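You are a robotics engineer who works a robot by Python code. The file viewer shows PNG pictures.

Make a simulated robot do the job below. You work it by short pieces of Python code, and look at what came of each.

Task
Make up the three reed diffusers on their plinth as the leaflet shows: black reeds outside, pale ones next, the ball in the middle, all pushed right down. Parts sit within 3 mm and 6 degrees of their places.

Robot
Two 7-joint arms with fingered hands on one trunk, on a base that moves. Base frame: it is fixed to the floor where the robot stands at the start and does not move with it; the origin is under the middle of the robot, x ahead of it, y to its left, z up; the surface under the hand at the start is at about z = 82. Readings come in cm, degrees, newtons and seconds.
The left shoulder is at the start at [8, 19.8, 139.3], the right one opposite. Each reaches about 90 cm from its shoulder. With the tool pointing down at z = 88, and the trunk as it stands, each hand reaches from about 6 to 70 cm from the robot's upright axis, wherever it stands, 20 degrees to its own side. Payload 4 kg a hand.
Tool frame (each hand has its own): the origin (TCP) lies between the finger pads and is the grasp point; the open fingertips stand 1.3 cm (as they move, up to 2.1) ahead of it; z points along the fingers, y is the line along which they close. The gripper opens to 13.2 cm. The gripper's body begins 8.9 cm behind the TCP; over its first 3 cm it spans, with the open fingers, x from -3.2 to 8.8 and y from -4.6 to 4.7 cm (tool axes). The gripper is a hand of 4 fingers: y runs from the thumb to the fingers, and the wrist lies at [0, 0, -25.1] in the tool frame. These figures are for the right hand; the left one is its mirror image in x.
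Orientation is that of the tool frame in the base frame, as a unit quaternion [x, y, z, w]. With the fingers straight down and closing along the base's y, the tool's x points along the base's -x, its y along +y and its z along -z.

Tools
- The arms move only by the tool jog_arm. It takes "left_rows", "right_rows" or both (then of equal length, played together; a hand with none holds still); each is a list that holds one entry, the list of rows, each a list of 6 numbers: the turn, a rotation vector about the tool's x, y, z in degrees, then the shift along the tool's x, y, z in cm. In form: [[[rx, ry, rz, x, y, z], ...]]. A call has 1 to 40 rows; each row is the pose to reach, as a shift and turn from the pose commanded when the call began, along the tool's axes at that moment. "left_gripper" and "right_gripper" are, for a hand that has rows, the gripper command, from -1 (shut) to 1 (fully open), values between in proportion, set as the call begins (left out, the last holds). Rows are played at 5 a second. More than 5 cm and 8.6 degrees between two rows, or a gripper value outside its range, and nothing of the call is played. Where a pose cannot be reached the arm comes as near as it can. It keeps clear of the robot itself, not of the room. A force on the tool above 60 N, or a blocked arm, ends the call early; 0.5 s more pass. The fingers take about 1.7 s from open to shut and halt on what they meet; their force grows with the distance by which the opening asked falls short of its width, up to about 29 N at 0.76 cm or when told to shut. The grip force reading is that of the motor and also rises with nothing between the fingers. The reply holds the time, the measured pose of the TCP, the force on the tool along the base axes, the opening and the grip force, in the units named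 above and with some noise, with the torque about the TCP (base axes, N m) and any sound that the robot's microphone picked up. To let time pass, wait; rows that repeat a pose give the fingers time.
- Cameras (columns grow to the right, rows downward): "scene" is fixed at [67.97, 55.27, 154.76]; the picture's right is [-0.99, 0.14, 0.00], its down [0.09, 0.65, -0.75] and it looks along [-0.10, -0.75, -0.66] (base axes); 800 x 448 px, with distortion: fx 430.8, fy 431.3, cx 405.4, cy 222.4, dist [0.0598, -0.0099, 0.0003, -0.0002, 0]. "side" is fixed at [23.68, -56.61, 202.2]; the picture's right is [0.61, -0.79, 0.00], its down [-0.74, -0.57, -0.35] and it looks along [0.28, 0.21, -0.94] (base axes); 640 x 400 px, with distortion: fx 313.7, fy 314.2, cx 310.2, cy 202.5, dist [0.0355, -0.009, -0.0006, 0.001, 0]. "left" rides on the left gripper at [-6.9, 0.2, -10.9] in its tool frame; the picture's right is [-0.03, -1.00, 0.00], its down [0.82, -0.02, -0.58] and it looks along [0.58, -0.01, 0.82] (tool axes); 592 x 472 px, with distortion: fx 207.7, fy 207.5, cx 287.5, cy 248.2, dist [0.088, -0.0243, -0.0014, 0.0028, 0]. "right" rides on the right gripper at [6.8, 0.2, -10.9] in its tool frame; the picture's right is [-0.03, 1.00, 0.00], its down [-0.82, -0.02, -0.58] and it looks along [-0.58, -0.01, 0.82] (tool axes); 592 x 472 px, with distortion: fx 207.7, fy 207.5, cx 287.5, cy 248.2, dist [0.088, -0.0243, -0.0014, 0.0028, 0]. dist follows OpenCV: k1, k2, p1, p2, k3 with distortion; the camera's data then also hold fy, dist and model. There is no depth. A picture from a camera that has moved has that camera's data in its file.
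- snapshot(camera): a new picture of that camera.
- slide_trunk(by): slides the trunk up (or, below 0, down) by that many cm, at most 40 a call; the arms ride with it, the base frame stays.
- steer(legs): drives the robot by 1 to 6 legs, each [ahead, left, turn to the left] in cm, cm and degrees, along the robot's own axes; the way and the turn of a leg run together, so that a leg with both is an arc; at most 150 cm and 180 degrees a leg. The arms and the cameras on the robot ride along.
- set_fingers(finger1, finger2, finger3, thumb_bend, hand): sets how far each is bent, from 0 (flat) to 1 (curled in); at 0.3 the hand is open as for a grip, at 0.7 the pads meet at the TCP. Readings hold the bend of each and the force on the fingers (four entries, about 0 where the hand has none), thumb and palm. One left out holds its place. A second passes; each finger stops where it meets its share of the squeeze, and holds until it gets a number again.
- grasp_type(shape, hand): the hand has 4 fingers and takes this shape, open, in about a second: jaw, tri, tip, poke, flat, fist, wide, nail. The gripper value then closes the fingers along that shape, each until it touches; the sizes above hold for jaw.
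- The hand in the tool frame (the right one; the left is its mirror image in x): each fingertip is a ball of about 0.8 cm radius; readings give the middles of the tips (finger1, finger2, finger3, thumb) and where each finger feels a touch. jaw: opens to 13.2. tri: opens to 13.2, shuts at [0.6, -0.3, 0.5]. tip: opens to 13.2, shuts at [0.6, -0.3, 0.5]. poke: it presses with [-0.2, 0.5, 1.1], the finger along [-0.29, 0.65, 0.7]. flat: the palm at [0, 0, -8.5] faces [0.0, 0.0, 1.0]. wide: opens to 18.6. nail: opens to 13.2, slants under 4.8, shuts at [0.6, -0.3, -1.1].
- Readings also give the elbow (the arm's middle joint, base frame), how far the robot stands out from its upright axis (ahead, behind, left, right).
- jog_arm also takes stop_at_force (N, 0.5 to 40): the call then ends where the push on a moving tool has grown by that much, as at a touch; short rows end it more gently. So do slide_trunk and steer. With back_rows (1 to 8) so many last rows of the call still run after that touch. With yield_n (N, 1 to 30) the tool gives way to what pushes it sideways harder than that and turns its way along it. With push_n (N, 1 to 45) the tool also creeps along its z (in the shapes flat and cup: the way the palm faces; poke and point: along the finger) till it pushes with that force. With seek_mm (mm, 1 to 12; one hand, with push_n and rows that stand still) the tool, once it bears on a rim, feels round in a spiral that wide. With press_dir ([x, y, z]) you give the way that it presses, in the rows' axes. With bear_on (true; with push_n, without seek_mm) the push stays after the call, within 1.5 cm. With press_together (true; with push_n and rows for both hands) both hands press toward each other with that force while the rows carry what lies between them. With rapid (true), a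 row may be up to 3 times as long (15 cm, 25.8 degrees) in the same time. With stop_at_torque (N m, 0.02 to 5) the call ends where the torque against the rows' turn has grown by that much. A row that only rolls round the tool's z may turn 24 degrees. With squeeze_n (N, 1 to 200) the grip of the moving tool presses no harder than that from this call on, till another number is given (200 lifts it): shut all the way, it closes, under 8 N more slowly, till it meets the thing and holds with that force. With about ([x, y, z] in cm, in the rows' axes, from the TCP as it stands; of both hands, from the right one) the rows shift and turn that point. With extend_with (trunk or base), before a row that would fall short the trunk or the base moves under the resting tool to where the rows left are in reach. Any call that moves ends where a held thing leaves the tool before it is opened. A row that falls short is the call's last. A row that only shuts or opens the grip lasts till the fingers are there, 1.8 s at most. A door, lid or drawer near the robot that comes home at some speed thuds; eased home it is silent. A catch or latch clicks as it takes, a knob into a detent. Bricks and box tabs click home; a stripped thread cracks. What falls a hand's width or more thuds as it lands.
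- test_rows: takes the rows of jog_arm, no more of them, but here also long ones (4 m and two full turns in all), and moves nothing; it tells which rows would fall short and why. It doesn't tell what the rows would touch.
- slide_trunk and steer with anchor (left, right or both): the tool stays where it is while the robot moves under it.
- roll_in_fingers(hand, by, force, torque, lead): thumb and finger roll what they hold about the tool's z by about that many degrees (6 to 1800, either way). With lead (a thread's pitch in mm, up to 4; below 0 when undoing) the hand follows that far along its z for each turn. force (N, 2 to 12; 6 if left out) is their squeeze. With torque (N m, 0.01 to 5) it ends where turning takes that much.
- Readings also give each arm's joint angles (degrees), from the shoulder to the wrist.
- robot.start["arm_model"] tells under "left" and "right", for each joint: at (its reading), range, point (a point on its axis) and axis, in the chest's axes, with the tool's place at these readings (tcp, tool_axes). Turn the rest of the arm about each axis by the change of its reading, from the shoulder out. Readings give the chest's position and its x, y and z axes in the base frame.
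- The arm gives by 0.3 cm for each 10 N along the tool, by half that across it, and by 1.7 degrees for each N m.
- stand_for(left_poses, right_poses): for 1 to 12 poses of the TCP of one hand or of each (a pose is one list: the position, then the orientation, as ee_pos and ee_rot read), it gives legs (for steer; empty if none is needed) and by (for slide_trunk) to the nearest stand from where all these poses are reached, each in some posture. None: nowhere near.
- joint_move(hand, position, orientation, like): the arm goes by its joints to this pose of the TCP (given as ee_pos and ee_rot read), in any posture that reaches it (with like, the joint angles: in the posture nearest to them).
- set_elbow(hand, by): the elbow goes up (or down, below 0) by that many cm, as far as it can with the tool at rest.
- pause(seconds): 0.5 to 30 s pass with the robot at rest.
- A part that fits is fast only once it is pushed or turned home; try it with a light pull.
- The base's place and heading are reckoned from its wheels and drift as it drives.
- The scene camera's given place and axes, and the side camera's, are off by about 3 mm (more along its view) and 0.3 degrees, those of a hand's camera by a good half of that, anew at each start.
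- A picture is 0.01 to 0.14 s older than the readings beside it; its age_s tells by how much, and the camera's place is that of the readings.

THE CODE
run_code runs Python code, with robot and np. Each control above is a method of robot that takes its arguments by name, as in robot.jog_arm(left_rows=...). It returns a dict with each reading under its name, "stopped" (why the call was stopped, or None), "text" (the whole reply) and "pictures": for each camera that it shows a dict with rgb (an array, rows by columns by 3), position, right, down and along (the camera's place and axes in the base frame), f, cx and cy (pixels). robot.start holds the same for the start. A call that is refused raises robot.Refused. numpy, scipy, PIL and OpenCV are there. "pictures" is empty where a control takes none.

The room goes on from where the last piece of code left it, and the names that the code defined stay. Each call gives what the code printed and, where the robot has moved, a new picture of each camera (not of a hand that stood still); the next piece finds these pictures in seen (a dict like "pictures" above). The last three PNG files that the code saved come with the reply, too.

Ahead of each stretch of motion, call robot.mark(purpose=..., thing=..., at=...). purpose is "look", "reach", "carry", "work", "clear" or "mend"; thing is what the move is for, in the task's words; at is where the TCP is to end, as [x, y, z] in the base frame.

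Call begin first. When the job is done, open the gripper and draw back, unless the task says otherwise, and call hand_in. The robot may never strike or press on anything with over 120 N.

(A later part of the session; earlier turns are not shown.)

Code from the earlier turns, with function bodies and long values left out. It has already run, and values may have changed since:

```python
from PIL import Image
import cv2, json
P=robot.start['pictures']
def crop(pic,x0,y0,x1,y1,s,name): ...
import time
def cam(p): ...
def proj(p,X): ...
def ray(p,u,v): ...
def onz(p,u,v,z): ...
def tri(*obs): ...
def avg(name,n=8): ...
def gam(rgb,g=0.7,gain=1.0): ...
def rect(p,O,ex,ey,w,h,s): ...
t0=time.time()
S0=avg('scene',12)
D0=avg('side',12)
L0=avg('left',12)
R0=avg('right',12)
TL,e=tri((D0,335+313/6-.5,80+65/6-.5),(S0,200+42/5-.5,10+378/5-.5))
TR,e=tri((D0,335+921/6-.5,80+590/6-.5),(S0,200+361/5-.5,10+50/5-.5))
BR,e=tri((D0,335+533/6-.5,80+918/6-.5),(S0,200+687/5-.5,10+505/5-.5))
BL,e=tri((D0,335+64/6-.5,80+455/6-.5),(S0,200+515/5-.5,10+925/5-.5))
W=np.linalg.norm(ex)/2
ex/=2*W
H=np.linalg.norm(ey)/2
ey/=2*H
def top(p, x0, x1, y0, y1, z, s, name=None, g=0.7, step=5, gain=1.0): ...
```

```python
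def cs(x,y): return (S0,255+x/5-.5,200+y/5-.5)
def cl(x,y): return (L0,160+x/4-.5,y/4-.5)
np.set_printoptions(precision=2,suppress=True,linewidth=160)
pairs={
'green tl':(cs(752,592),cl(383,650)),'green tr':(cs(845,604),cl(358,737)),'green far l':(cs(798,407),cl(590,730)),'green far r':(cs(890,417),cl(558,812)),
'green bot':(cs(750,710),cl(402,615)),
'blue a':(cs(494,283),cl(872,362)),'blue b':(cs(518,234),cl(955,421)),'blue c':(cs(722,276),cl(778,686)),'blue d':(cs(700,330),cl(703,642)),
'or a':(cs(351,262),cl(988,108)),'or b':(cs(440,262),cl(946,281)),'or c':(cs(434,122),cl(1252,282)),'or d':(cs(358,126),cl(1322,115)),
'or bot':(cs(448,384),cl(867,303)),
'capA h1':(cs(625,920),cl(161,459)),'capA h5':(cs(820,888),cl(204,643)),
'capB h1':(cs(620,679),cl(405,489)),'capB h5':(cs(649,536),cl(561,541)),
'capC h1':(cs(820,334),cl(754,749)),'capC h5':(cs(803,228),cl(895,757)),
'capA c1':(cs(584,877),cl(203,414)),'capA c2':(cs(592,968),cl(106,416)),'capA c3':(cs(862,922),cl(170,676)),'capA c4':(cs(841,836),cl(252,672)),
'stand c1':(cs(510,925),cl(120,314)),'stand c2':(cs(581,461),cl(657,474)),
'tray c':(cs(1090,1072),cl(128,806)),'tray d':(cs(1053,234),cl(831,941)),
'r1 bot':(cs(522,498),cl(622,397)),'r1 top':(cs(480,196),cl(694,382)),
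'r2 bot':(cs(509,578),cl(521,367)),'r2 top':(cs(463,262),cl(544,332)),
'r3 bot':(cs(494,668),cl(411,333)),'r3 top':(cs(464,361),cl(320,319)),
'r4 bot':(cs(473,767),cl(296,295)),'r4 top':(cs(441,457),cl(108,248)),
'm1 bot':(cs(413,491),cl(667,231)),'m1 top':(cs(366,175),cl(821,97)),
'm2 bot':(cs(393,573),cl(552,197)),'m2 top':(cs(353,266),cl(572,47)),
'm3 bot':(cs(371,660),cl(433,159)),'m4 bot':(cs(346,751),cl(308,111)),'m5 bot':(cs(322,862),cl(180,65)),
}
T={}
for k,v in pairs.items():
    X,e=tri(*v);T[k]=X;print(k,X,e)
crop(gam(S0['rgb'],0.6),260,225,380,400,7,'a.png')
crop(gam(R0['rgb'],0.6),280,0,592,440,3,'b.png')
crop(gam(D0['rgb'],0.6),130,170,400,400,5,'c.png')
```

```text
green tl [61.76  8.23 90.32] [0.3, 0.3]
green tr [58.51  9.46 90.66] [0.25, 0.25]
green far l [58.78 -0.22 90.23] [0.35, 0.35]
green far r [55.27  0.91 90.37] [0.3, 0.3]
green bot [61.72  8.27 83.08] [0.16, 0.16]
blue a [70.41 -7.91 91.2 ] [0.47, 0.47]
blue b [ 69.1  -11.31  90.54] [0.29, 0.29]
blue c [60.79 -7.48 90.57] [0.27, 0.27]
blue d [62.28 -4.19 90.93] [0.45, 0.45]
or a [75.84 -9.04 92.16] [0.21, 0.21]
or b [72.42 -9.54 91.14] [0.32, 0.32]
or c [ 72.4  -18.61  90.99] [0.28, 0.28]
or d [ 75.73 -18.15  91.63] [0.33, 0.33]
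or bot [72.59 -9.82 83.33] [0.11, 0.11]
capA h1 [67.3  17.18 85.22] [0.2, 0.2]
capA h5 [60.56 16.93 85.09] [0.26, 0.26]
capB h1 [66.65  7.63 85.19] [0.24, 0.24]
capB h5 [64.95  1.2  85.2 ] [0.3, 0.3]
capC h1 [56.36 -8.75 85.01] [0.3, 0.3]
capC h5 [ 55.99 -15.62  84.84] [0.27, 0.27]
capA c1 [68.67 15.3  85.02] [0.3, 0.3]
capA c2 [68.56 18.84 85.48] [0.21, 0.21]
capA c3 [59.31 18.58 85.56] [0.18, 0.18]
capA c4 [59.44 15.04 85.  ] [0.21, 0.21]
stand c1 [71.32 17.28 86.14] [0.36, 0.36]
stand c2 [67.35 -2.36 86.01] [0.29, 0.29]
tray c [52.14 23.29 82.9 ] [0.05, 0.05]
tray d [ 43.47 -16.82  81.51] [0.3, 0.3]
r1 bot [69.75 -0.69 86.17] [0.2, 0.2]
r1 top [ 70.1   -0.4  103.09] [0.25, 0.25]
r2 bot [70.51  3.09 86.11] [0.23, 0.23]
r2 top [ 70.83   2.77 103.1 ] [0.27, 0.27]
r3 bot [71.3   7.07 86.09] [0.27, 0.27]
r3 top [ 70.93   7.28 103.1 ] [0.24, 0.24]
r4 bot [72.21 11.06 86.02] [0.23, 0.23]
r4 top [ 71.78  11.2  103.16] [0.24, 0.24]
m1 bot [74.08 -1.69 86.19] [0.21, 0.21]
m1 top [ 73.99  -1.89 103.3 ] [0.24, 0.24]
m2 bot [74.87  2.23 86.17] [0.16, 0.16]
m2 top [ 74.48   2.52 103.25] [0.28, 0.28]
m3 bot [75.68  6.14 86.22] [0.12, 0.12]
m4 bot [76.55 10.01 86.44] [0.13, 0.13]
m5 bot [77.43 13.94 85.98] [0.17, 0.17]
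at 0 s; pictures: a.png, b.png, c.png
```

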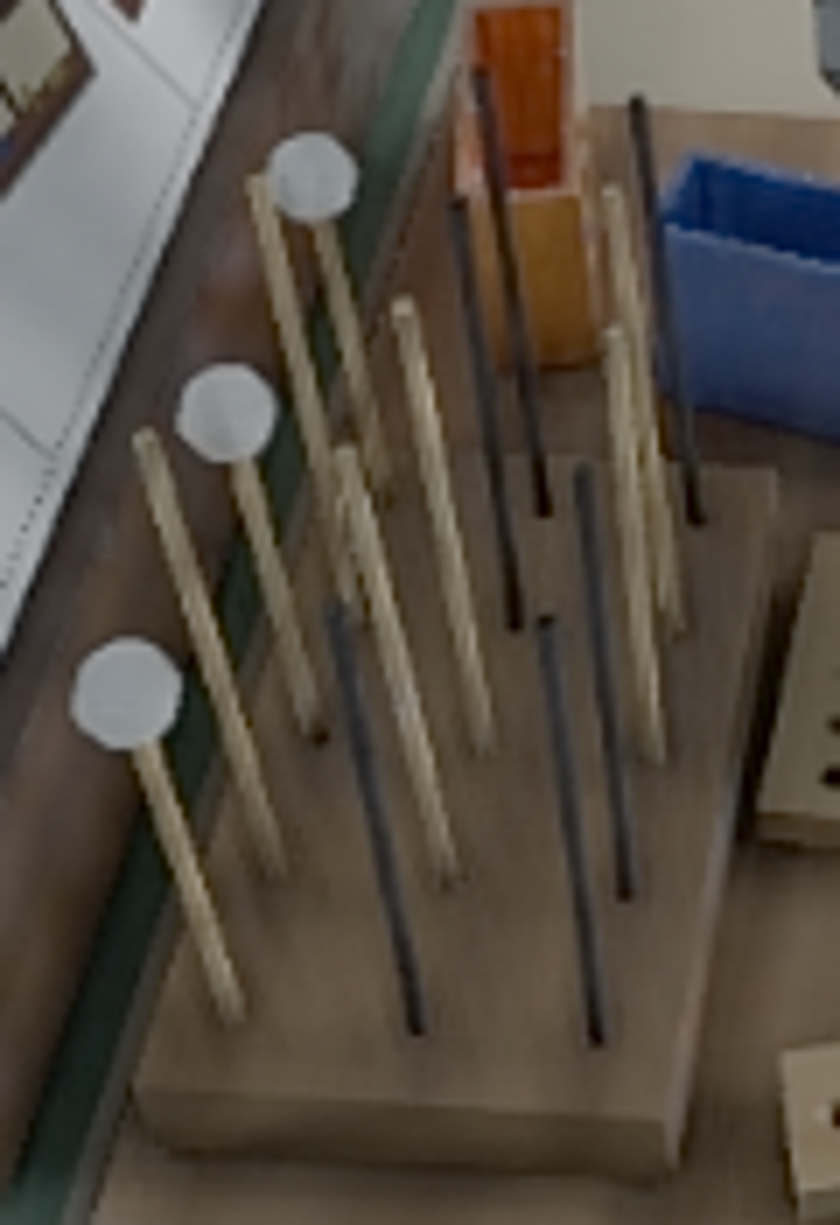

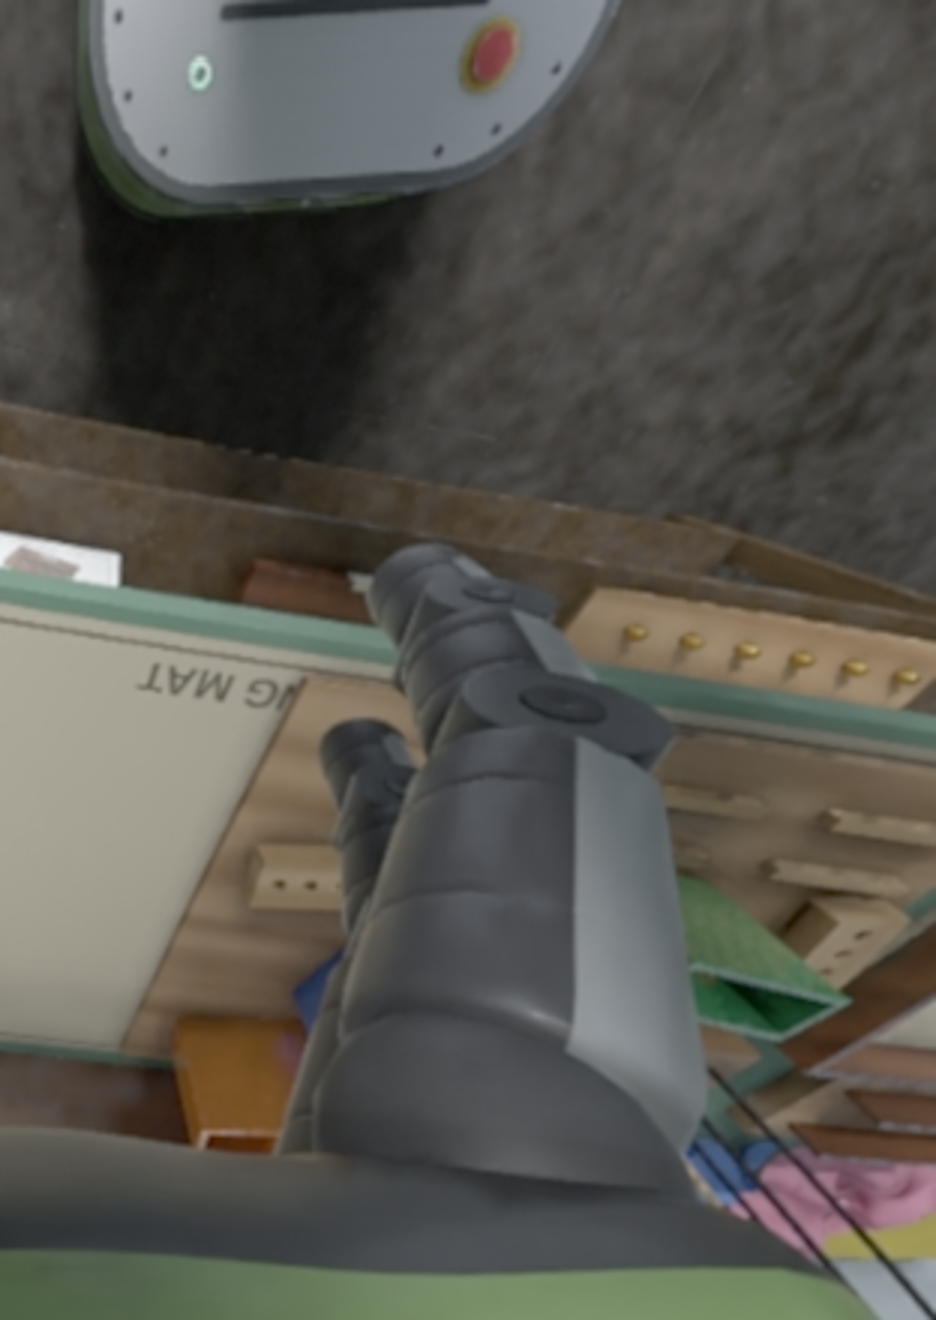

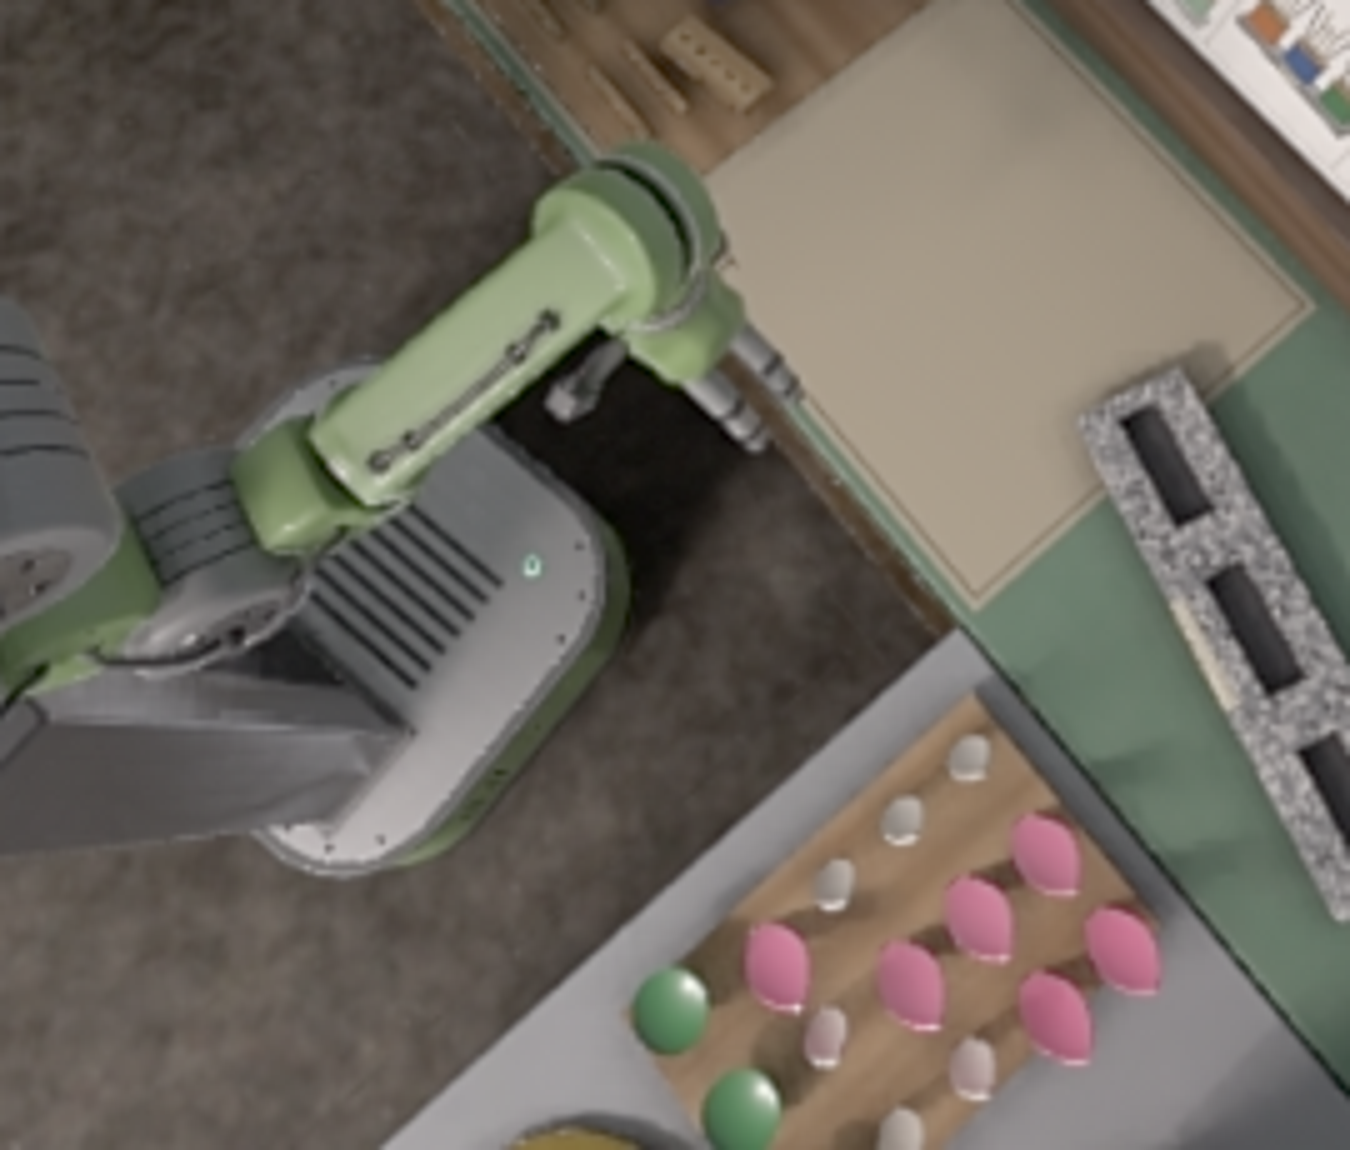

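```python
def cd(x,y): return (D0,130+x/5-.5,170+y/5-.5)
def cr(x,y): return (R0,280+x/3-.5,y/3-.5)
print('led',tri(cd(532,566),(S0,541,372),cr(199,74)))
zb=tri(cd(532,566),(S0,541,372),cr(199,74))[0][2]
for q in [(590,500),(628,590),(600,650),(420,860),(330,878),(370,357)]:
    print('base',q,onz(*cd(*q),zb),onz(*cd(*q),zb-10))
for q in [(200,218),(400,200),(80,100)]:
    print('baseR',q,onz(*cr(*q),zb),onz(*cr(*q),zb-10))
th=np.radians(-12.4);U=np.array([np.cos(th),np.sin(th),0]);V=np.array([-np.sin(th),np.cos(th),0])
uv=lambda X:np.array([X@U,X@V,X[2]])
for q in [(0,402),(680,515),(0,455),(900,605),(0,575),(900,712)]:
    print('shelfR',q,[uv(onz(*cr(*q),z)) for z in (0,20,50,82)])
for q in [(420,0),(945,630),(960,630),(390,1148)]:
    print('edgeD',q,[uv(onz(*cd(*q),z)) for z in (0,20,50,82)])
print('side table corner',tri(cd(960,630),(S0,467,163),(R0,82,147)))
crop(gam(S0['rgb'],0.5),400,60,800,448,3,'a.png')
crop(gam(R0['rgb'],0.5),0,0,300,380,3.4,'b.png')
crop(gam(S0['rgb'],0.7),400,85,470,175,10,'c.png')
```

```text
led (array([ 13.94, -12.81,  24.94]), [0.28, 0.04, 0.3])
base (590, 500) [ 23.14 -12.78  24.94] [ 23.11 -10.31  14.94]
base (628, 590) [ 18.45 -22.55  24.94] [ 18.16 -20.63  14.94]
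base (600, 650) [ 11.93 -24.3   24.94] [ 11.26 -22.48  14.94]
base (420, 860) [-14.64 -23.38  24.94] [-16.8  -21.51  14.94]
base (330, 878) [-21.41 -17.27  24.94] [-23.96 -15.05  14.94]
base (370, 357) [19.83 18.05 24.94] [19.61 22.26 14.94]
baseR (200, 218) [ 23.63 -11.49  24.94] [23.08 -9.39 14.94]
baseR (400, 200) [23.3   7.87 24.94] [22.71 12.25 14.94]
baseR (80, 100) [ 15.18 -23.85  24.94] [ 13.62 -23.21  14.94]
shelfR (0, 402) [array([ 47.86, -23.55,   0.  ]), array([ 45.33, -23.36,  20.  ]), array([ 41.53, -23.07,  50.  ]), array([ 37.48, -22.76,  82.  ])]
shelfR (680, 515) [array([45.35, 87.51,  0.  ]), array([43.27, 67.45, 20.  ]), array([40.16, 37.37, 50.  ]), array([36.85,  5.28, 82.  ])]
shelfR (0, 455) [array([ 54.97, -22.34,   0.  ]), array([ 51.14, -22.37,  20.  ]), array([ 45.4 , -22.41,  50.  ]), array([ 39.28, -22.46,  82.  ])]
shelfR (900, 605) [array([ 52.41, 135.21,   0.  ]), array([ 49.05, 106.46,  20.  ]), array([44.  , 63.33, 50.  ]), array([38.63, 17.32, 82.  ])]
shelfR (0, 575) [array([ 74.07, -19.08,   0.  ]), array([ 66.76, -19.71,  20.  ]), array([ 55.8 , -20.64,  50.  ]), array([ 44.1 , -21.64,  82.  ])]
shelfR (900, 712) [array([ 70.85, 155.59,   0.  ]), array([ 64.13, 123.12,  20.  ]), array([54.04, 74.42, 50.  ]), array([43.29, 22.47, 82.  ])]
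edgeD (420, 0) [array([46.69, 71.34,  0.  ]), array([45.56, 59.31, 20.  ]), array([43.87, 41.28, 50.  ]), array([42.06, 22.05, 82.  ])]
edgeD (945, 630) [array([ 48.37, -42.49,   0.  ]), array([ 47.08, -43.26,  20.  ]), array([ 45.14, -44.4 ,  50.  ]), array([ 43.06, -45.62,  82.  ])]
edgeD (960, 630) [array([ 49.8 , -43.68,   0.  ]), array([ 48.36, -44.33,  20.  ]), array([ 46.21, -45.29,  50.  ]), array([ 43.91, -46.33,  82.  ])]
edgeD (390, 1148) [array([-33.92, -44.66,   0.  ]), array([-27.08, -45.2 ,  20.  ]), array([-16.81, -46.03,  50.  ]), array([ -5.86, -46.91,  82.  ])]
side table corner (array([ 33.17, -54.68,  80.23]), [0.1, 0.1, 0.16])
at 0 s; pictures: a.png, b.png, c.png
```

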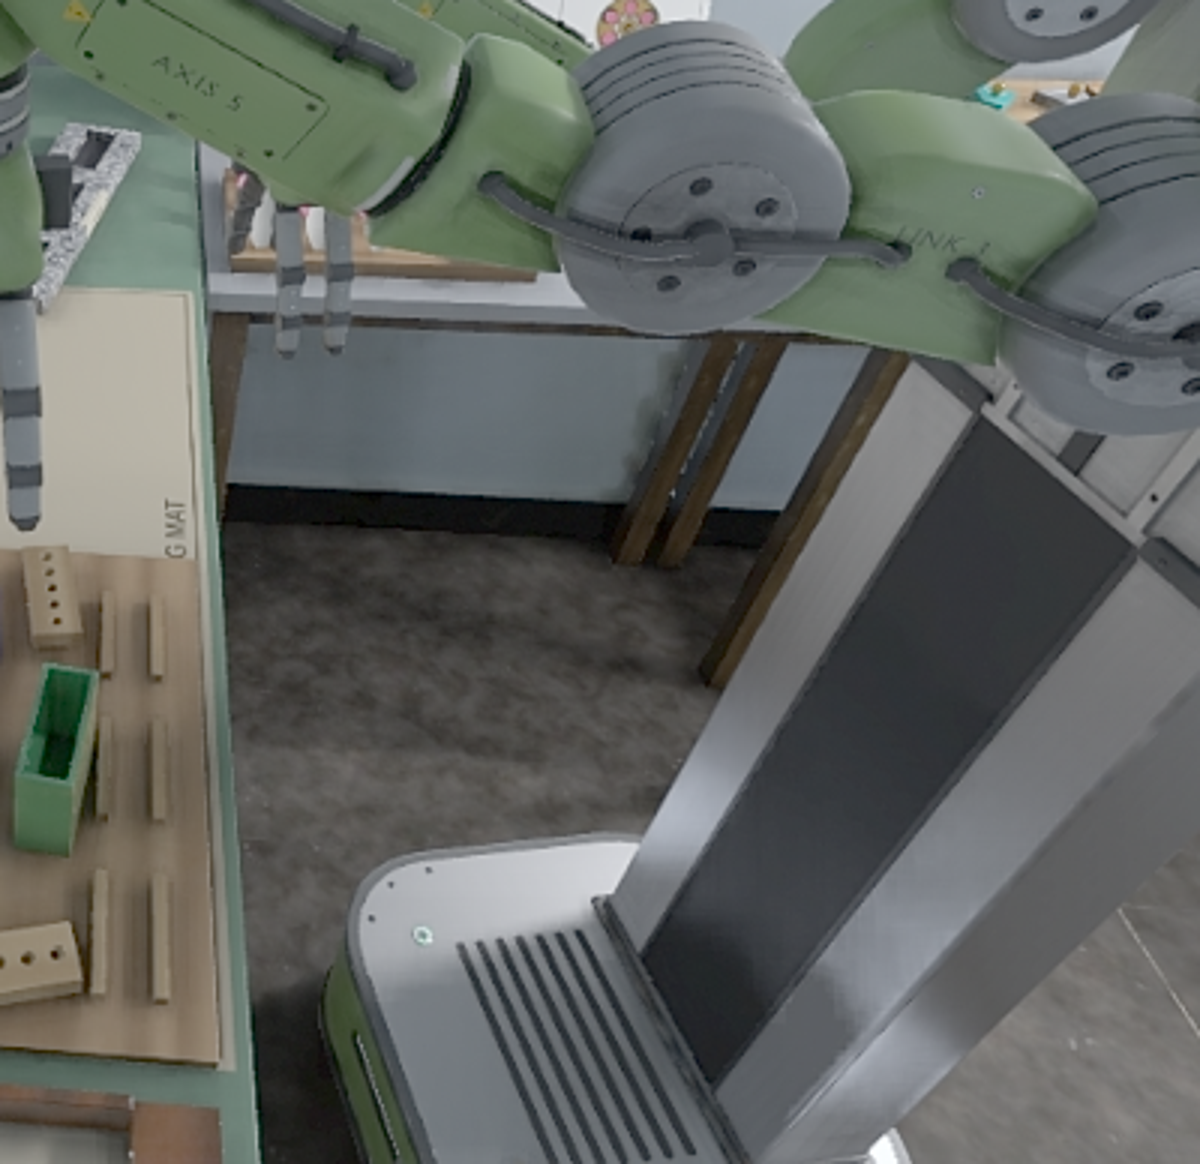

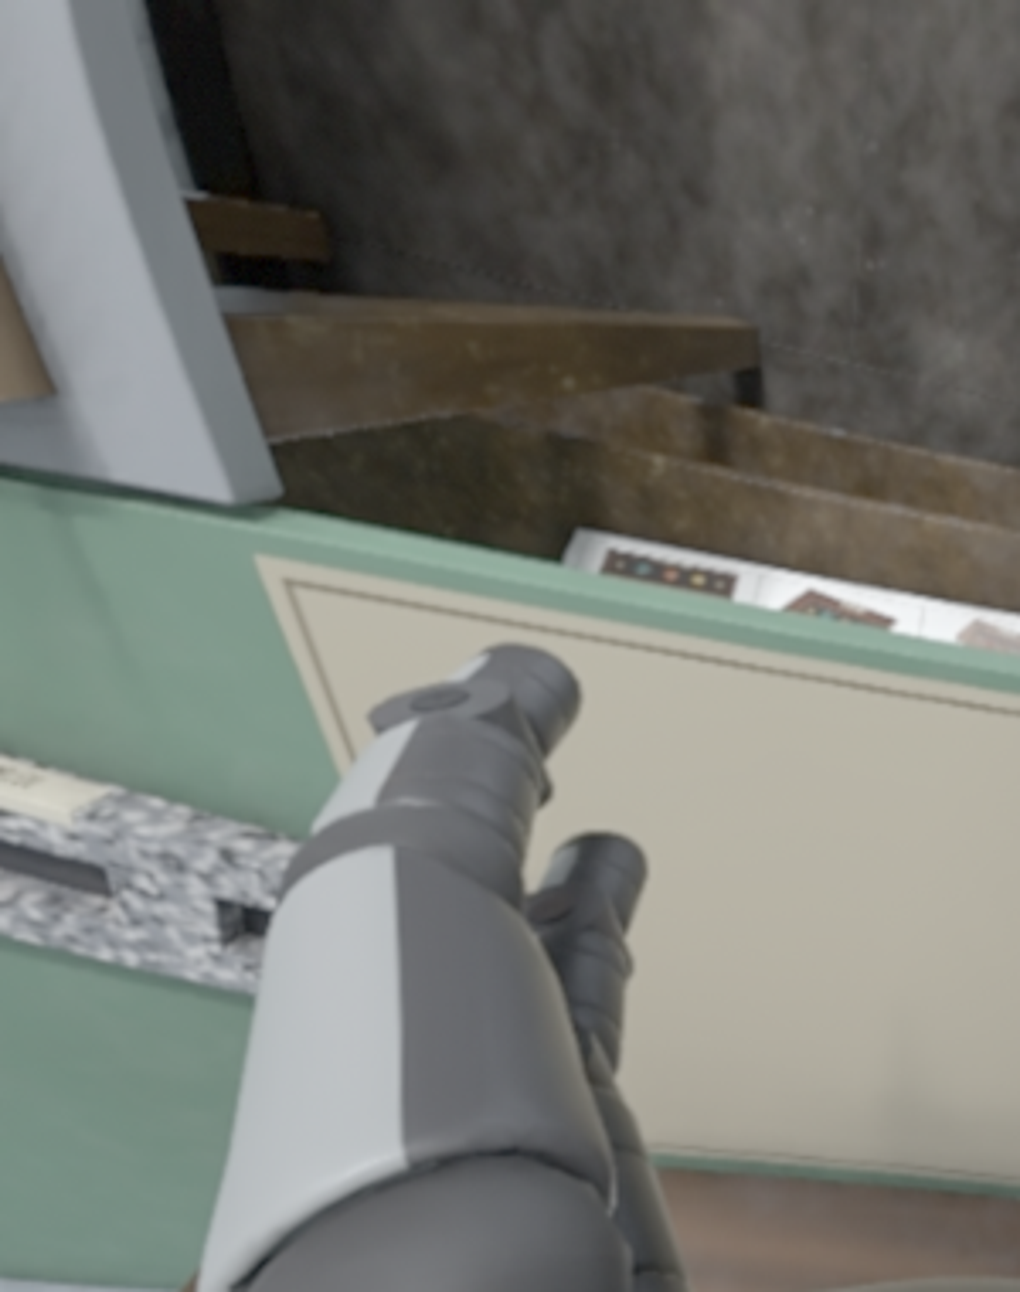

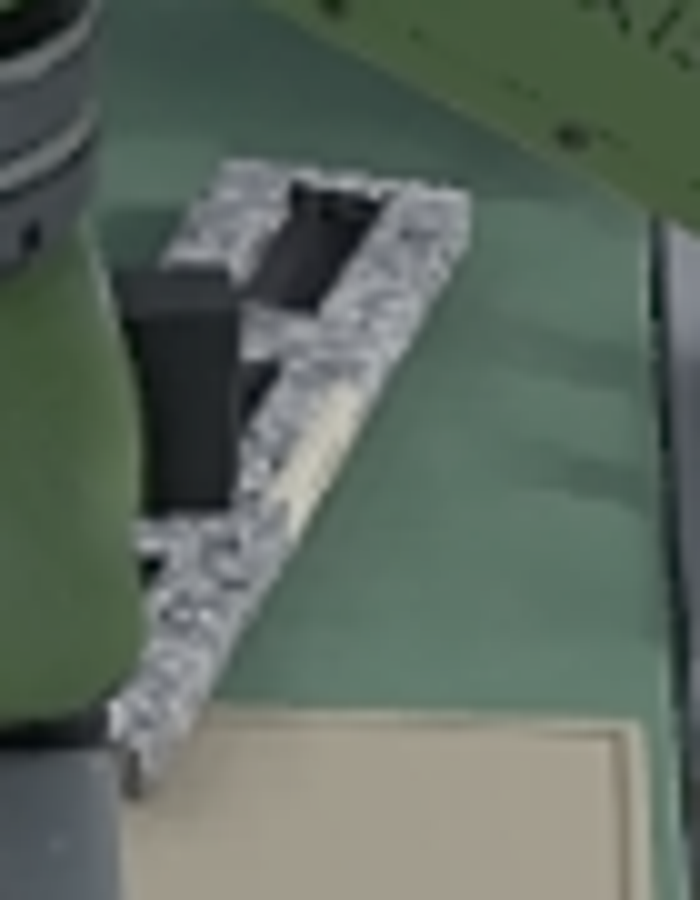

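```python
from scipy.spatial.transform import Rotation as Rot, Slerp
from scipy.optimize import least_squares
AM=robot.start['arm_model']
def fk(h,q,full=False):
    m=AM[h];R=np.eye(3);t=np.zeros(3);pts=[]
    for i in range(7):
        a=np.array(m['axis'][i]);a=a/np.linalg.norm(a);p=np.array(m['point'][i])
        pts.append(R@p+t)
        Ri=Rot.from_rotvec(a*np.radians(q[i]-m['at'][i])).as_matrix()
        t=t+R@(p-Ri@p);R=R@Ri
    P=R@np.array(m['tcp'])+t;Rt=R@np.array(m['tool_axes']).T
    return (P,Rt,np.array(pts)) if full else (P,Rt)
def ik(h,P,Rt,q0,chest,hd):
    Rc=Rot.from_euler('z',hd,degrees=True).as_matrix()
    Pc=Rc.T@(np.array(P)-chest);Rg=Rc.T@Rt
    rg=np.array(AM[h]['range']);q0=np.clip(q0,rg[:,0]+2.01,rg[:,1]-2.01)
    def f(q):
        p,R=fk(h,q);return np.r_[p-Pc,Rot.from_matrix(R@Rg.T).as_rotvec()*30,(q-q0)*0.0005]
    s=least_squares(f,q0,bounds=(rg[:,0]+2,rg[:,1]-2),max_nfev=80)
    return s.x,np.linalg.norm(s.fun[:6])
def Rdown(xang,tilt=0):
    # tool z down, tool x at heading xang (deg); tilt about tool y
    a=np.radians(xang);x=np.array([np.cos(a),np.sin(a),0]);z=np.array([0,0,-1.]);y=np.cross(z,x)
    return np.array([x,y,z]).T@Rot.from_euler('y',tilt,degrees=True).as_matrix()
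W_=lambda u,v,z:u*U+v*V+np.array([0,0,z])
qL=np.array(robot.start['left_joint angles']);qR=np.array(robot.start['right_joint angles'])
for (cu,cv,hd,cz) in [(13,-12,-12.4,139.4),(13,-12,-12.4,132)]:
  ch=W_(cu,cv,cz);print('stand',ch,hd)
  for xa in (77.6,-102.4):
    print(' xang',xa)
    q=qL.copy()
    for name,P,t in [('reed far',W_(77.3,30.3,101),0),('reed far up',W_(77.3,30.3,112),0),('reed near',W_(68.3,14.3,101),0),('bottle',W_(76,2,88),0),('cap',W_(58,30,84),0),('pl left',W_(55,-8,103),12),('pl left',W_(55,-8,103),-12),('pl right',W_(55,-45,103),12),('pl right',W_(55,-45,103),-12),('pl right up',W_(55,-47,115),12),('pl right up',W_(55,-47,115),-12),('pl right low',W_(55,-39,88),0)]:
        best=None
        for j7 in (-120,0,120):
            q0=qL.copy();q0[6]=j7
            q,e=ik('left',P,Rdown(xa,t),q0,ch,hd)
            if best is None or e<best[1]-0.01:best=(q,e)
        print('  ',name,t,best[0].round(0),round(best[1],2))
```

```text
stand [ 10.12 -14.51 139.4 ] -12.4
 xang 77.6
   reed far 0 [ 22.  54.  10.  35. 138. 122. 116.] 0.0
   reed far up 0 [ 22.  58.  13.  41. 120. 148.  98.] 0.0
   reed near 0 [  8.  14.  36.  67. 108. 162. 100.] 0.0
   bottle 0 [ -6.  38.  10.  40. 146. 107. 152.] 0.0
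   cap 0 [ 31.   5.  23.  67. 140. 118. 109.] 0.0
   pl left 12 [-32. -21.  85.  48.  96. 162. 134.] 0.0
   pl left -12 [-17. -22.  67.  77. 121. 162. 131.] 0.0
   pl right 12 [ -59.   80.  -12.   19.  136.  115. -159.] 2.91
   pl right -12 [ -54.   42.   27.   34.  149.  114. -162.] 0.0
   pl right up 12 [ -60.   90.  -12.   19.  127.  130. -168.] 3.47
   pl right up -12 [ -55.   54.   30.   28.  142.  128. -168.] 0.0
   pl right low 0 [ -54.   49.    7.   24.  151.   96. -155.] 0.0
 xang -102.4
   reed far 0 [ 22.  53.  13.  32. 139. 121. -63.] 0.0
   reed far up 0 [ 22.  56.  20.  35. 123. 144. -79.] 0.0
   reed near 0 [  8.  14.  37.  67. 108. 162. -80.] 0.0
   bottle 0 [ -6.  37.  13.  38. 146. 106. -28.] 0.0
   cap 0 [ 31.   3.  28.  64. 141. 117. -70.] 0.0
   pl left 12 [-17. -22.  67.  77. 121. 162. -49.] 0.0
   pl left -12 [-32. -21.  85.  48.  96. 162. -46.] 0.0
   pl right 12 [-54.  45.  17.  44. 147. 118.  16.] 0.0
   pl right -12 [-59.  80. -12.  19. 136. 115.  21.] 2.9
   pl right up 12 [-55.  58.  15.  43. 137. 135.   7.] 0.0
   pl right up -12 [-60.  90. -12.  19. 127. 130.  12.] 3.45
   pl right low 0 [-54.  50.   2.  29. 150.  98.  24.] 0.0
stand [ 10.12 -14.51 132.  ] -12.4
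 xang 77.6
   reed far 0 [ 22.  56.  13.  40. 126. 139. 105.] 0.0
   reed far up 0 [ 22.  64.  19.  34. 107. 162.  86.] 0.0
   reed near 0 [  8.   7.  70.  40. 108. 162. 100.] 0.0
   bottle 0 [ -6.  35.  16.  50. 135. 127. 141.] 0.0
   cap 0 [ 31.   5.  25.  78. 126. 140.  96.] 0.0
   pl left 12 [-31. -19.  93.  41.  95. 162. 133.] 4.0
   pl left -12 [-17. -30.  93.  60. 121. 162. 132.] 1.12
   pl right 12 [ -59.   86.  -12.   19.  130.  125. -166.] 2.24
   pl right -12 [ -54.   44.   34.   33.  143.  126. -168.] 0.0
   pl right up 12 [ -60.   99.  -12.   13.  125.  133. -170.] 3.91
   pl right up -12 [ -55.   63.   36.   15.  139.  131. -170.] 0.0
   pl right low 0 [ -54.   40.   24.   29.  142.  114. -164.] 0.0
 xang -102.4
   reed far 0 [ 22.  54.  18.  35. 128. 137. -73.] 0.0
   reed far up 0 [ 22.  63.  23.  30. 111. 158. -90.] 0.0
   reed near 0 [  8.   7.  70.  40. 108. 162. -80.] 0.0
   bottle 0 [ -6.  33.  20.  47. 136. 125. -38.] 0.0
   cap 0 [ 31.   2.  33.  72. 128. 137. -82.] 0.0
   pl left 12 [-17. -30.  93.  60. 121. 162. -48.] 1.13
   pl left -12 [-31. -19.  93.  41.  95. 162. -47.] 4.01
   pl right 12 [-54.  49.  18.  48. 138. 133.   8.] 0.0
   pl right -12 [-59.  86. -12.  19. 130. 125.  14.] 2.23
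   pl right up 12 [-55.  67.  13.  43. 128. 147.  -1.] 0.0
   pl right up -12 [-60.  97. -12.  19. 119. 140.   4.] 3.8
   pl right low 0 [-54.  43.  13.  41. 140. 119.  13.] 0.0
at 0 s; pictures: none, as the robot has not moved
```

```python
def wristd(P,Rt,cu,cv,hd,cz):
    Rc=Rot.from_euler('z',hd,degrees=True).as_matrix();sh=W_(cu,cv,cz)+Rc@np.array([7.68,19.85,0])
    return np.linalg.norm(P-25.1*Rt[:,2]+0*Rt[:,0]-sh)
def clear(cu,cv,hd,hs=26,r=10):
    a=np.radians(hd+12.4);ext=(hs-r)*(abs(np.cos(a))+abs(np.sin(a)))+r
    return 43-(cu+ext),cv-ext+46
for hd in (-12.4,-22,-32,-42,-57):
    a=np.radians(hd+12.4);ext=16*(abs(np.cos(a))+abs(np.sin(a)))+10
    cu=43-ext-2
    for cv in (-46+ext+2,-46+ext+6):
        ds=[wristd(P,Rdown(-102.4,t),cu,cv,hd,139.4) for P,t in [(W_(77.3,30.3,101),0),(W_(53,-45,103),-12),(W_(53,-47,113),-12),(W_(53,-8,113),12),(W_(53,-13,113),-12),(W_(61,18,114),0)]]
        print(hd,round(cu,1),round(cv,1),np.round(ds,1))
# plinth corners
def cp(x,y): return (D0,325+x/8-.5,230+y/8-.5)
def cq(x,y): return (S0,400+x/10-.5,85+y/10-.5)
print(tri(cp(585,997),cq(472,190)),tri(cp(772,893),cq(222,157)),tri(cp(163,190),cq(108,712)))
for z in (84,85):
    print([onz(*cp(*q),z) for q in [(163,190),(328,107),(772,893),(585,997)]])
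    print([onz(*cp(*q),z) for q in [(230,196),(285,168),(384,336),(325,364),(370,450),(425,420),(532,602),(474,633),(516,720),(577,690),(691,895),(630,927)]])
```

```text
-12.4 15.0 -18.0 [63.  61.4 62.  30.7 36.4 41.6]
-12.4 15.0 -14.0 [61.3 64.8 65.5 31.6 38.8 40.2]
-22 12.6 -15.6 [61.9 61.8 62.4 30.1 36.3 40.5]
-22 12.6 -11.6 [60.3 65.3 66.  31.1 38.7 39.2]
-32 10.6 -13.6 [61.1 61.2 61.8 29.1 35.4 39.7]
-32 10.6 -9.6 [59.4 64.6 65.4 30.1 37.8 38.3]
-42 9.2 -12.2 [60.7 59.5 60.1 27.7 33.6 39.1]
-42 9.2 -8.2 [58.9 63.  63.7 28.6 36.1 37.6]
-57 8.4 -11.4 [60.9 55.1 55.7 25.3 29.7 39.1]
-57 8.4 -7.4 [58.9 58.6 59.3 25.6 32.  37.2]
(array([ 33.34, -86.08,  84.89]), [0.1, 0.1]) (array([ 41.66, -90.25,  84.74]), [0.06, 0.06]) (array([ 50.76, -52.7 ,  85.39]), [0.64, 0.64])
[array([ 50.44, -52.48,  84.  ]), array([ 58.54, -56.38,  84.  ]), array([ 41.83, -90.48,  84.  ]), array([ 33.51, -86.34,  84.  ])]
[array([ 52.16, -55.14,  84.  ]), array([ 54.85, -56.43,  84.  ]), array([ 51.19, -64.49,  84.  ]), array([ 48.46, -63.05,  84.  ]), array([ 46.54, -66.82,  84.  ]), array([ 49.19, -68.06,  84.  ]), array([ 45.51, -76.14,  84.  ]), array([ 42.83, -74.82,  84.  ]), array([ 40.93, -78.21,  84.  ]), array([ 43.62, -79.65,  84.  ]), array([ 39.63, -87.82,  84.  ]), array([ 36.97, -86.43,  84.  ])]
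[array([ 50.22, -52.51,  85.  ]), array([ 58.25, -56.39,  85.  ]), array([ 41.68, -90.19,  85.  ]), array([ 33.42, -86.09,  85.  ])]
[array([ 51.91, -55.15,  85.  ]), array([ 54.59, -56.43,  85.  ]), array([ 50.96, -64.42,  85.  ]), array([ 48.25, -63.  ,  85.  ]), array([ 46.34, -66.74,  85.  ]), array([ 48.97, -67.96,  85.  ]), array([ 45.33, -75.97,  85.  ]), array([ 42.66, -74.66,  85.  ]), array([ 40.78, -78.03,  85.  ]), array([ 43.45, -79.46,  85.  ]), array([ 39.5 , -87.55,  85.  ]), array([ 36.85, -86.17,  85.  ])]
at 0 s; pictures: none, as the robot has not moved
```

```python
pa=-26.5
def frame(a): 
    a=np.radians(a);return np.array([np.cos(a),np.sin(a),0]),np.array([-np.sin(a),np.cos(a),0])
pu,pv=frame(pa);Z=np.array([0,0,1.])
def bestik(h,P,Rt,ch,hd):
    best=None
    for j7 in (-120,0,120):
        q0=(qL if h=='left' else qR).copy();q0[6]=j7
        q,e=ik(h,P,Rt,q0,ch,hd)
        if best is None or e<best[1]-0.01:best=(q,e)
    return best
PC=W_(57,-27.5,0)
for (cu,cv,hd,cz) in [(11.5,-14,-27,139.4),(11.5,-14,-27,143)]:
    ch=W_(cu,cv,cz);print('stand',ch,hd)
    for P in (np.array([45.9,-71.3,83.7]),PC+83.7*Z):
        for xa in (pa+90,pa-90):
            b=bestik('right',P,Rdown(xa),ch,hd);print(' right',P,xa,b[0].round(0),round(b[1],2))
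    xa=pa-90
    L=[('reed far',W_(77.3,30.3,99),0),('reed far up',W_(77.3,30.3,112),0),('reed near up',W_(68.3,14.3,113),0),('bottle',W_(76,2,88),0),('cap',W_(58,30,84),0),('capC',W_(57.5,0,84),0),('low r',PC-12.7*pv+88*Z,0)]
    for s in (12.7,0,-12.7):
        for t in (-12,12):
            for l in (10,21):
                Rt=Rdown(xa,t);L.append(('s%g l%g'%(s,l),PC+(s+(3.4 if Rt[:,2]@pv<0 else -3.4))*pv+92.5*Z-l*Rt[:,2],t))
    for name,P,t in L:
        b=bestik('left',P,Rdown(xa,t),ch,hd);print('  ',name,t,P,b[0].round(0),round(b[1],2))
```

```text
stand [  8.23 -16.14 139.4 ] -27
 right [ 45.9 -71.3  83.7] 63.5 [ 14.  29.  14.  42. 148. 103. 134.] 0.0
 right [ 45.9 -71.3  83.7] -116.5 [ 14.  29.  15.  41. 148. 102. -46.] 0.0
 right [ 49.77 -39.1   83.7 ] 63.5 [-25.   5.  25.  65. 141. 116. 165.] 0.0
 right [ 49.77 -39.1   83.7 ] -116.5 [-25.   4.  28.  62. 142. 115. -14.] 0.0
   reed far 0 [82.   12.99 99.  ] [ 42.  48.  16.  33. 139. 120. -82.] 0.0
   reed far up 0 [ 82.    12.99 112.  ] [  41.   51.   27.   34.  121.  147. -100.] 0.0
   reed near up 0 [ 69.78  -0.7  113.  ] [  29.    1.   92.   24.  107.  162. -101.] 0.0
   bottle 0 [ 74.66 -14.37  88.  ] [ 13.  24.  21.  48. 142. 114. -51.] 0.0
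   cap 0 [63.09 16.85 84.  ] [ 53.   2.  30.  63. 141. 116. -91.] 0.0
   capC 0 [ 56.16 -12.35  84.  ] [  9. -15.  27.  87. 137. 124. -52.] 0.0
   low r 0 [ 44.1  -50.46  88.  ] [-41.  27.  17.  49. 142. 115.   3.] 0.0
   s12.7 l10 -12 [ 52.99 -32.64 102.28] [-26.  -7.  70.  49.  95. 162. -51.] 0.0
   s12.7 l21 -12 [ 51.97 -34.68 113.04] [-29.   4.  93.  15.  95. 162. -49.] 2.06
   s12.7 l10 12 [ 57.88 -22.83 102.28] [  3. -16.  68.  65. 121. 162. -69.] 0.0
   s12.7 l21 12 [ 58.9  -20.78 113.04] [  6. -18.  93.  46. 122. 162. -70.] 3.61
   s0 l10 -12 [ 47.32 -44.   102.28] [-39.  15.  50.  44.  97. 162. -37.] 0.0
   s0 l21 -12 [ 46.3  -46.05 113.04] [-41.  24.  76.  10.  97. 162. -35.] 0.0
   s0 l10 12 [ 52.21 -34.19 102.28] [-15.  -6.  53.  74. 121. 162. -50.] 0.0
   s0 l21 12 [ 53.23 -32.15 113.04] [-12. -14.  93.  44. 121. 162. -53.] 1.44
   s-12.7 l10 -12 [ 41.65 -55.37 102.28] [-48.  51.  11.  41. 114. 145. -11.] 0.0
   s-12.7 l21 -12 [ 40.63 -57.41 113.04] [-50.  60.  19.  30.  99. 162. -26.] 0.0
   s-12.7 l10 12 [ 46.54 -45.56 102.28] [-31.  17.  24.  83. 122. 159. -33.] 0.0
   s-12.7 l21 12 [ 47.56 -43.51 113.04] [-28.   2.  79.  43. 119. 162. -38.] 0.0
stand [  8.23 -16.14 143.  ] -27
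 right [ 45.9 -71.3  83.7] 63.5 [ 14.  35.   7.  35. 153.  92. 138.] 0.0
 right [ 45.9 -71.3  83.7] -116.5 [ 14.  34.   8.  34. 153.  92. -41.] 0.0
 right [ 49.77 -39.1   83.7 ] 63.5 [-25.   7.  22.  59. 146. 107. 170.] 0.0
 right [ 49.77 -39.1   83.7 ] -116.5 [-25.   6.  25.  57. 146. 106. -10.] 0.0
   reed far 0 [82.   12.99 99.  ] [ 42.  50.  11.  30. 144. 111. -77.] 0.0
   reed far up 0 [ 82.    12.99 112.  ] [ 41.  49.  25.  35. 126. 140. -95.] 0.0
   reed near up 0 [ 69.78  -0.7  113.  ] [  29.   -1.   82.   36.  107.  162. -101.] 0.0
   bottle 0 [ 74.66 -14.37  88.  ] [ 13.  27.  17.  43. 147. 105. -46.] 0.0
   cap 0 [63.09 16.85 84.  ] [ 53.   4.  26.  58. 146. 107. -86.] 0.0
   capC 0 [ 56.16 -12.35  84.  ] [  9. -14.  26.  81. 142. 114. -46.] 0.0
   low r 0 [ 44.1  -50.46  88.  ] [-41.  29.  14.  44. 147. 105.   8.] 0.0
   s12.7 l10 -12 [ 52.99 -32.64 102.28] [-26.  -2.  53.  62.  95. 162. -51.] 0.0
   s12.7 l21 -12 [ 51.97 -34.68 113.04] [-29.  -4.  93.  24.  96. 162. -48.] 0.0
   s12.7 l10 12 [ 57.88 -22.83 102.28] [  3.  -9.  49.  78. 121. 162. -69.] 0.0
   s12.7 l21 12 [ 58.9  -20.78 113.04] [  6. -21.  93.  46. 121. 162. -71.] 1.07
   s0 l10 -12 [ 47.32 -44.   102.28] [-39.  21.  31.  59.  97. 162. -37.] 0.0
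   s0 l21 -12 [ 46.3  -46.05 113.04] [-41.  20.  68.  21.  97. 162. -35.] 0.0
   s0 l10 12 [ 52.21 -34.19 102.28] [-15.   4.  28.  89. 121. 162. -50.] 0.0
   s0 l21 12 [ 53.23 -32.15 113.04] [-12. -16.  88.  49. 121. 162. -53.] 0.0
   s-12.7 l10 -12 [ 41.65 -55.37 102.28] [-48.  51.   9.  37. 123. 134.  -2.] 0.0
   s-12.7 l21 -12 [ 40.63 -57.41 113.04] [-50.  61.   8.  39. 103. 158. -21.] 0.0
   s-12.7 l10 12 [ 46.54 -45.56 102.28] [-31.  13.  27.  77. 134. 144. -21.] 0.0
   s-12.7 l21 12 [ 47.56 -43.51 113.04] [-28.   2.  67.  55. 119. 162. -38.] 0.0
at 0 s; pictures: none, as the robot has not moved
```

```python
ch=W_(11.5,-14,143);hd=-27
for pa_ in (-26.5,-34,-42,-50):
  pu,pv=frame(pa_);r=np.radians(-12.4-pa_)
  vc=-8.3-18.75*np.cos(r)-4.5*np.sin(r)
  for uc in (59,62,65):
    PC=W_(uc,vc,0);xa=pa_-90;out=[]
    for s,t,l in [(12.7,-12,24),(12.7,12,24),(0,12,24),(0,-12,24),(-12.7,-12,8),(-12.7,-12,24)]:
        Rt=Rdown(xa,t);P=PC+(s+(3.4 if Rt[:,2]@pv<0 else -3.4))*pv+92.5*Z-l*Rt[:,2]
        q,e=ik('left',P,Rt,np.array([-20,20,50,40,110,150,-40.]),ch,hd)
        out.append((round(e,1),round(wristd(P,Rt,11.5,-14,hd,143),1)))
    print(pa_,uc,round(vc,1),[(float(a),float(b)) for a,b in out])
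```

```text
-26.5 59 -27.6 [(0.1, 47.2), (2.1, 41.9), (0.2, 42.3), (0.0, 54.4), (0.0, 63.4), (0.0, 63.3)]
-26.5 62 -27.6 [(0.0, 49.5), (0.1, 44.9), (0.0, 45.1), (0.0, 56.2), (0.1, 64.9), (0.0, 64.7)]
-26.5 65 -27.6 [(0.0, 51.8), (0.0, 47.8), (0.0, 47.8), (0.0, 58.1), (1.3, 66.4), (1.2, 66.2)]
-34 59 -27.4 [(0.0, 47.0), (0.5, 45.2), (0.0, 44.0), (0.0, 52.8), (0.0, 61.2), (0.0, 60.7)]
-34 62 -27.4 [(0.0, 49.2), (0.0, 48.2), (0.0, 46.8), (0.0, 54.5), (0.0, 62.5), (0.0, 62.0)]
-34 65 -27.4 [(0.0, 51.6), (0.0, 51.2), (0.0, 49.5), (0.0, 56.4), (0.0, 64.0), (0.0, 63.5)]
-42 59 -26.8 [(0.0, 46.5), (0.0, 48.7), (0.0, 45.7), (0.0, 50.7), (0.0, 58.3), (0.0, 57.4)]
-42 62 -26.8 [(0.0, 48.7), (0.0, 51.6), (0.0, 48.4), (0.0, 52.4), (0.0, 59.6), (0.0, 58.7)]
-42 65 -26.8 [(0.0, 51.1), (0.0, 54.6), (0.0, 51.2), (0.0, 54.3), (0.0, 61.0), (0.0, 60.0)]
-50 59 -25.9 [(0.0, 45.7), (0.0, 51.8), (0.0, 47.2), (0.0, 48.2), (0.0, 54.9), (0.0, 53.6)]
-50 62 -25.9 [(0.0, 48.0), (0.0, 54.8), (0.0, 49.9), (0.0, 49.9), (0.0, 56.1), (0.0, 54.7)]
-50 65 -25.9 [(0.0, 50.4), (0.0, 57.8), (0.0, 52.7), (0.0, 51.7), (0.0, 57.5), (0.0, 56.0)]
at 0 s; pictures: none, as the robot has not moved
```

```python
PA=-38.;PCt=W_(62,-27.2,0);print(PCt)
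LOG=[]
last=None
def rec(r):
    global last
    last=r;LOG.append({k:v for k,v in r.items() if k!='pictures'});return r
def pose(h,r=None):
    r=r or last
    return np.array(r[h+'_ee_pos'],float),Rot.from_quat(r[h+'_ee_rot']).as_matrix()
def brief(h,r=None):
    r=r or last;P,R=pose(h,r)
    print(h,'t',r.get('time'),'stop',r.get('stopped'),'P',P,'xang %.1f'%np.degrees(np.arctan2(R[1,0],R[0,0])),'z',np.round(R[:,2],4).tolist(),'F',r[h+'_wrist_force'],'gap',r[h+'_finger_gap'],'grip',r[h+'_gripper_force'],'q',r[h+'_joint angles'])
d=np.array([8.0,-16.0]);a=np.radians(13.5);d=np.array([[np.cos(a),-np.sin(a)],[np.sin(a),np.cos(a)]])@d*a/np.sin(a)
print(d)
robot.mark(purpose='reach',thing='plinth',at=[45.9,-71.3,83.7])
r=rec(robot.steer(legs=[[float(d[0]),float(d[1]),-27]]))
print(r['text'])
```

```text
[ 54.71 -39.88   0.  ]
[ 11.62 -13.82]
time: 2.3
left_ee_pos: [66.8, -41.04, 114.23]
left_ee_rot: [0.224, 0.975, 0.002, -0.002]
left_wrist_force: [1.2, -0.5, 0.1]
left_ft_torque: [0.05, -0.03, 0.03]
left_finger_gap: 13.18
left_gripper_force: 0.0
left_shape: jaw
left_bend: [0.3, 0.3, 0.3, 0.3]
left_finger forces: [0.0, 0.0, 0.0, 0.0, 0.0, 0.1]
left_fingertips: [[-1.77, 7.36, 0.56], [1.79, 7.36, 0.44], [1.81, -7.37, 0.48], [-1.87, -7.36, 0.51]]
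left_joint angles: [-16.7, 43.8, 42.4, 29.4, 113.6, 155.3, -139.6]
left_elbow: [45.2, -21.09, 129.68]
right_ee_pos: [26.99, -57.85, 98.59]
right_ee_rot: [0.225, 0.974, 0.002, -0.001]
right_wrist_force: [-0.5, -0.6, 0.1]
right_ft_torque: [0.01, 0.03, 0.01]
right_finger_gap: 13.19
right_gripper_force: 0.0
right_shape: jaw
right_bend: [0.3, 0.3, 0.3, 0.3]
right_finger forces: [0.0, 0.0, 0.0, 0.0, 0.0, 0.1]
right_fingertips: [[1.8, 7.38, 0.48], [-1.78, 7.42, 0.51], [-1.86, -7.34, 0.54], [1.83, -7.36, 0.47]]
right_joint angles: [19.6, -41.2, 68.5, 89.4, 110.6, 158.8, 0.9]
right_elbow: [6.96, -37.04, 113.49]
trunk travel left (down, up): [-80.3, 3.7]
robot x, y, heading: [8.02, -15.74, -25.9]
stands out: [73.1, 27.5, 27.9, 37.9]
chest position: [8.44, -16.28, 139.3]
chest axes: [[0.8997, -0.4365, -0.0033], [0.4365, 0.8997, 0.0024], [0.0019, -0.0036, 1.0]]
at 2 s; pictures: scene, right, left, side
```

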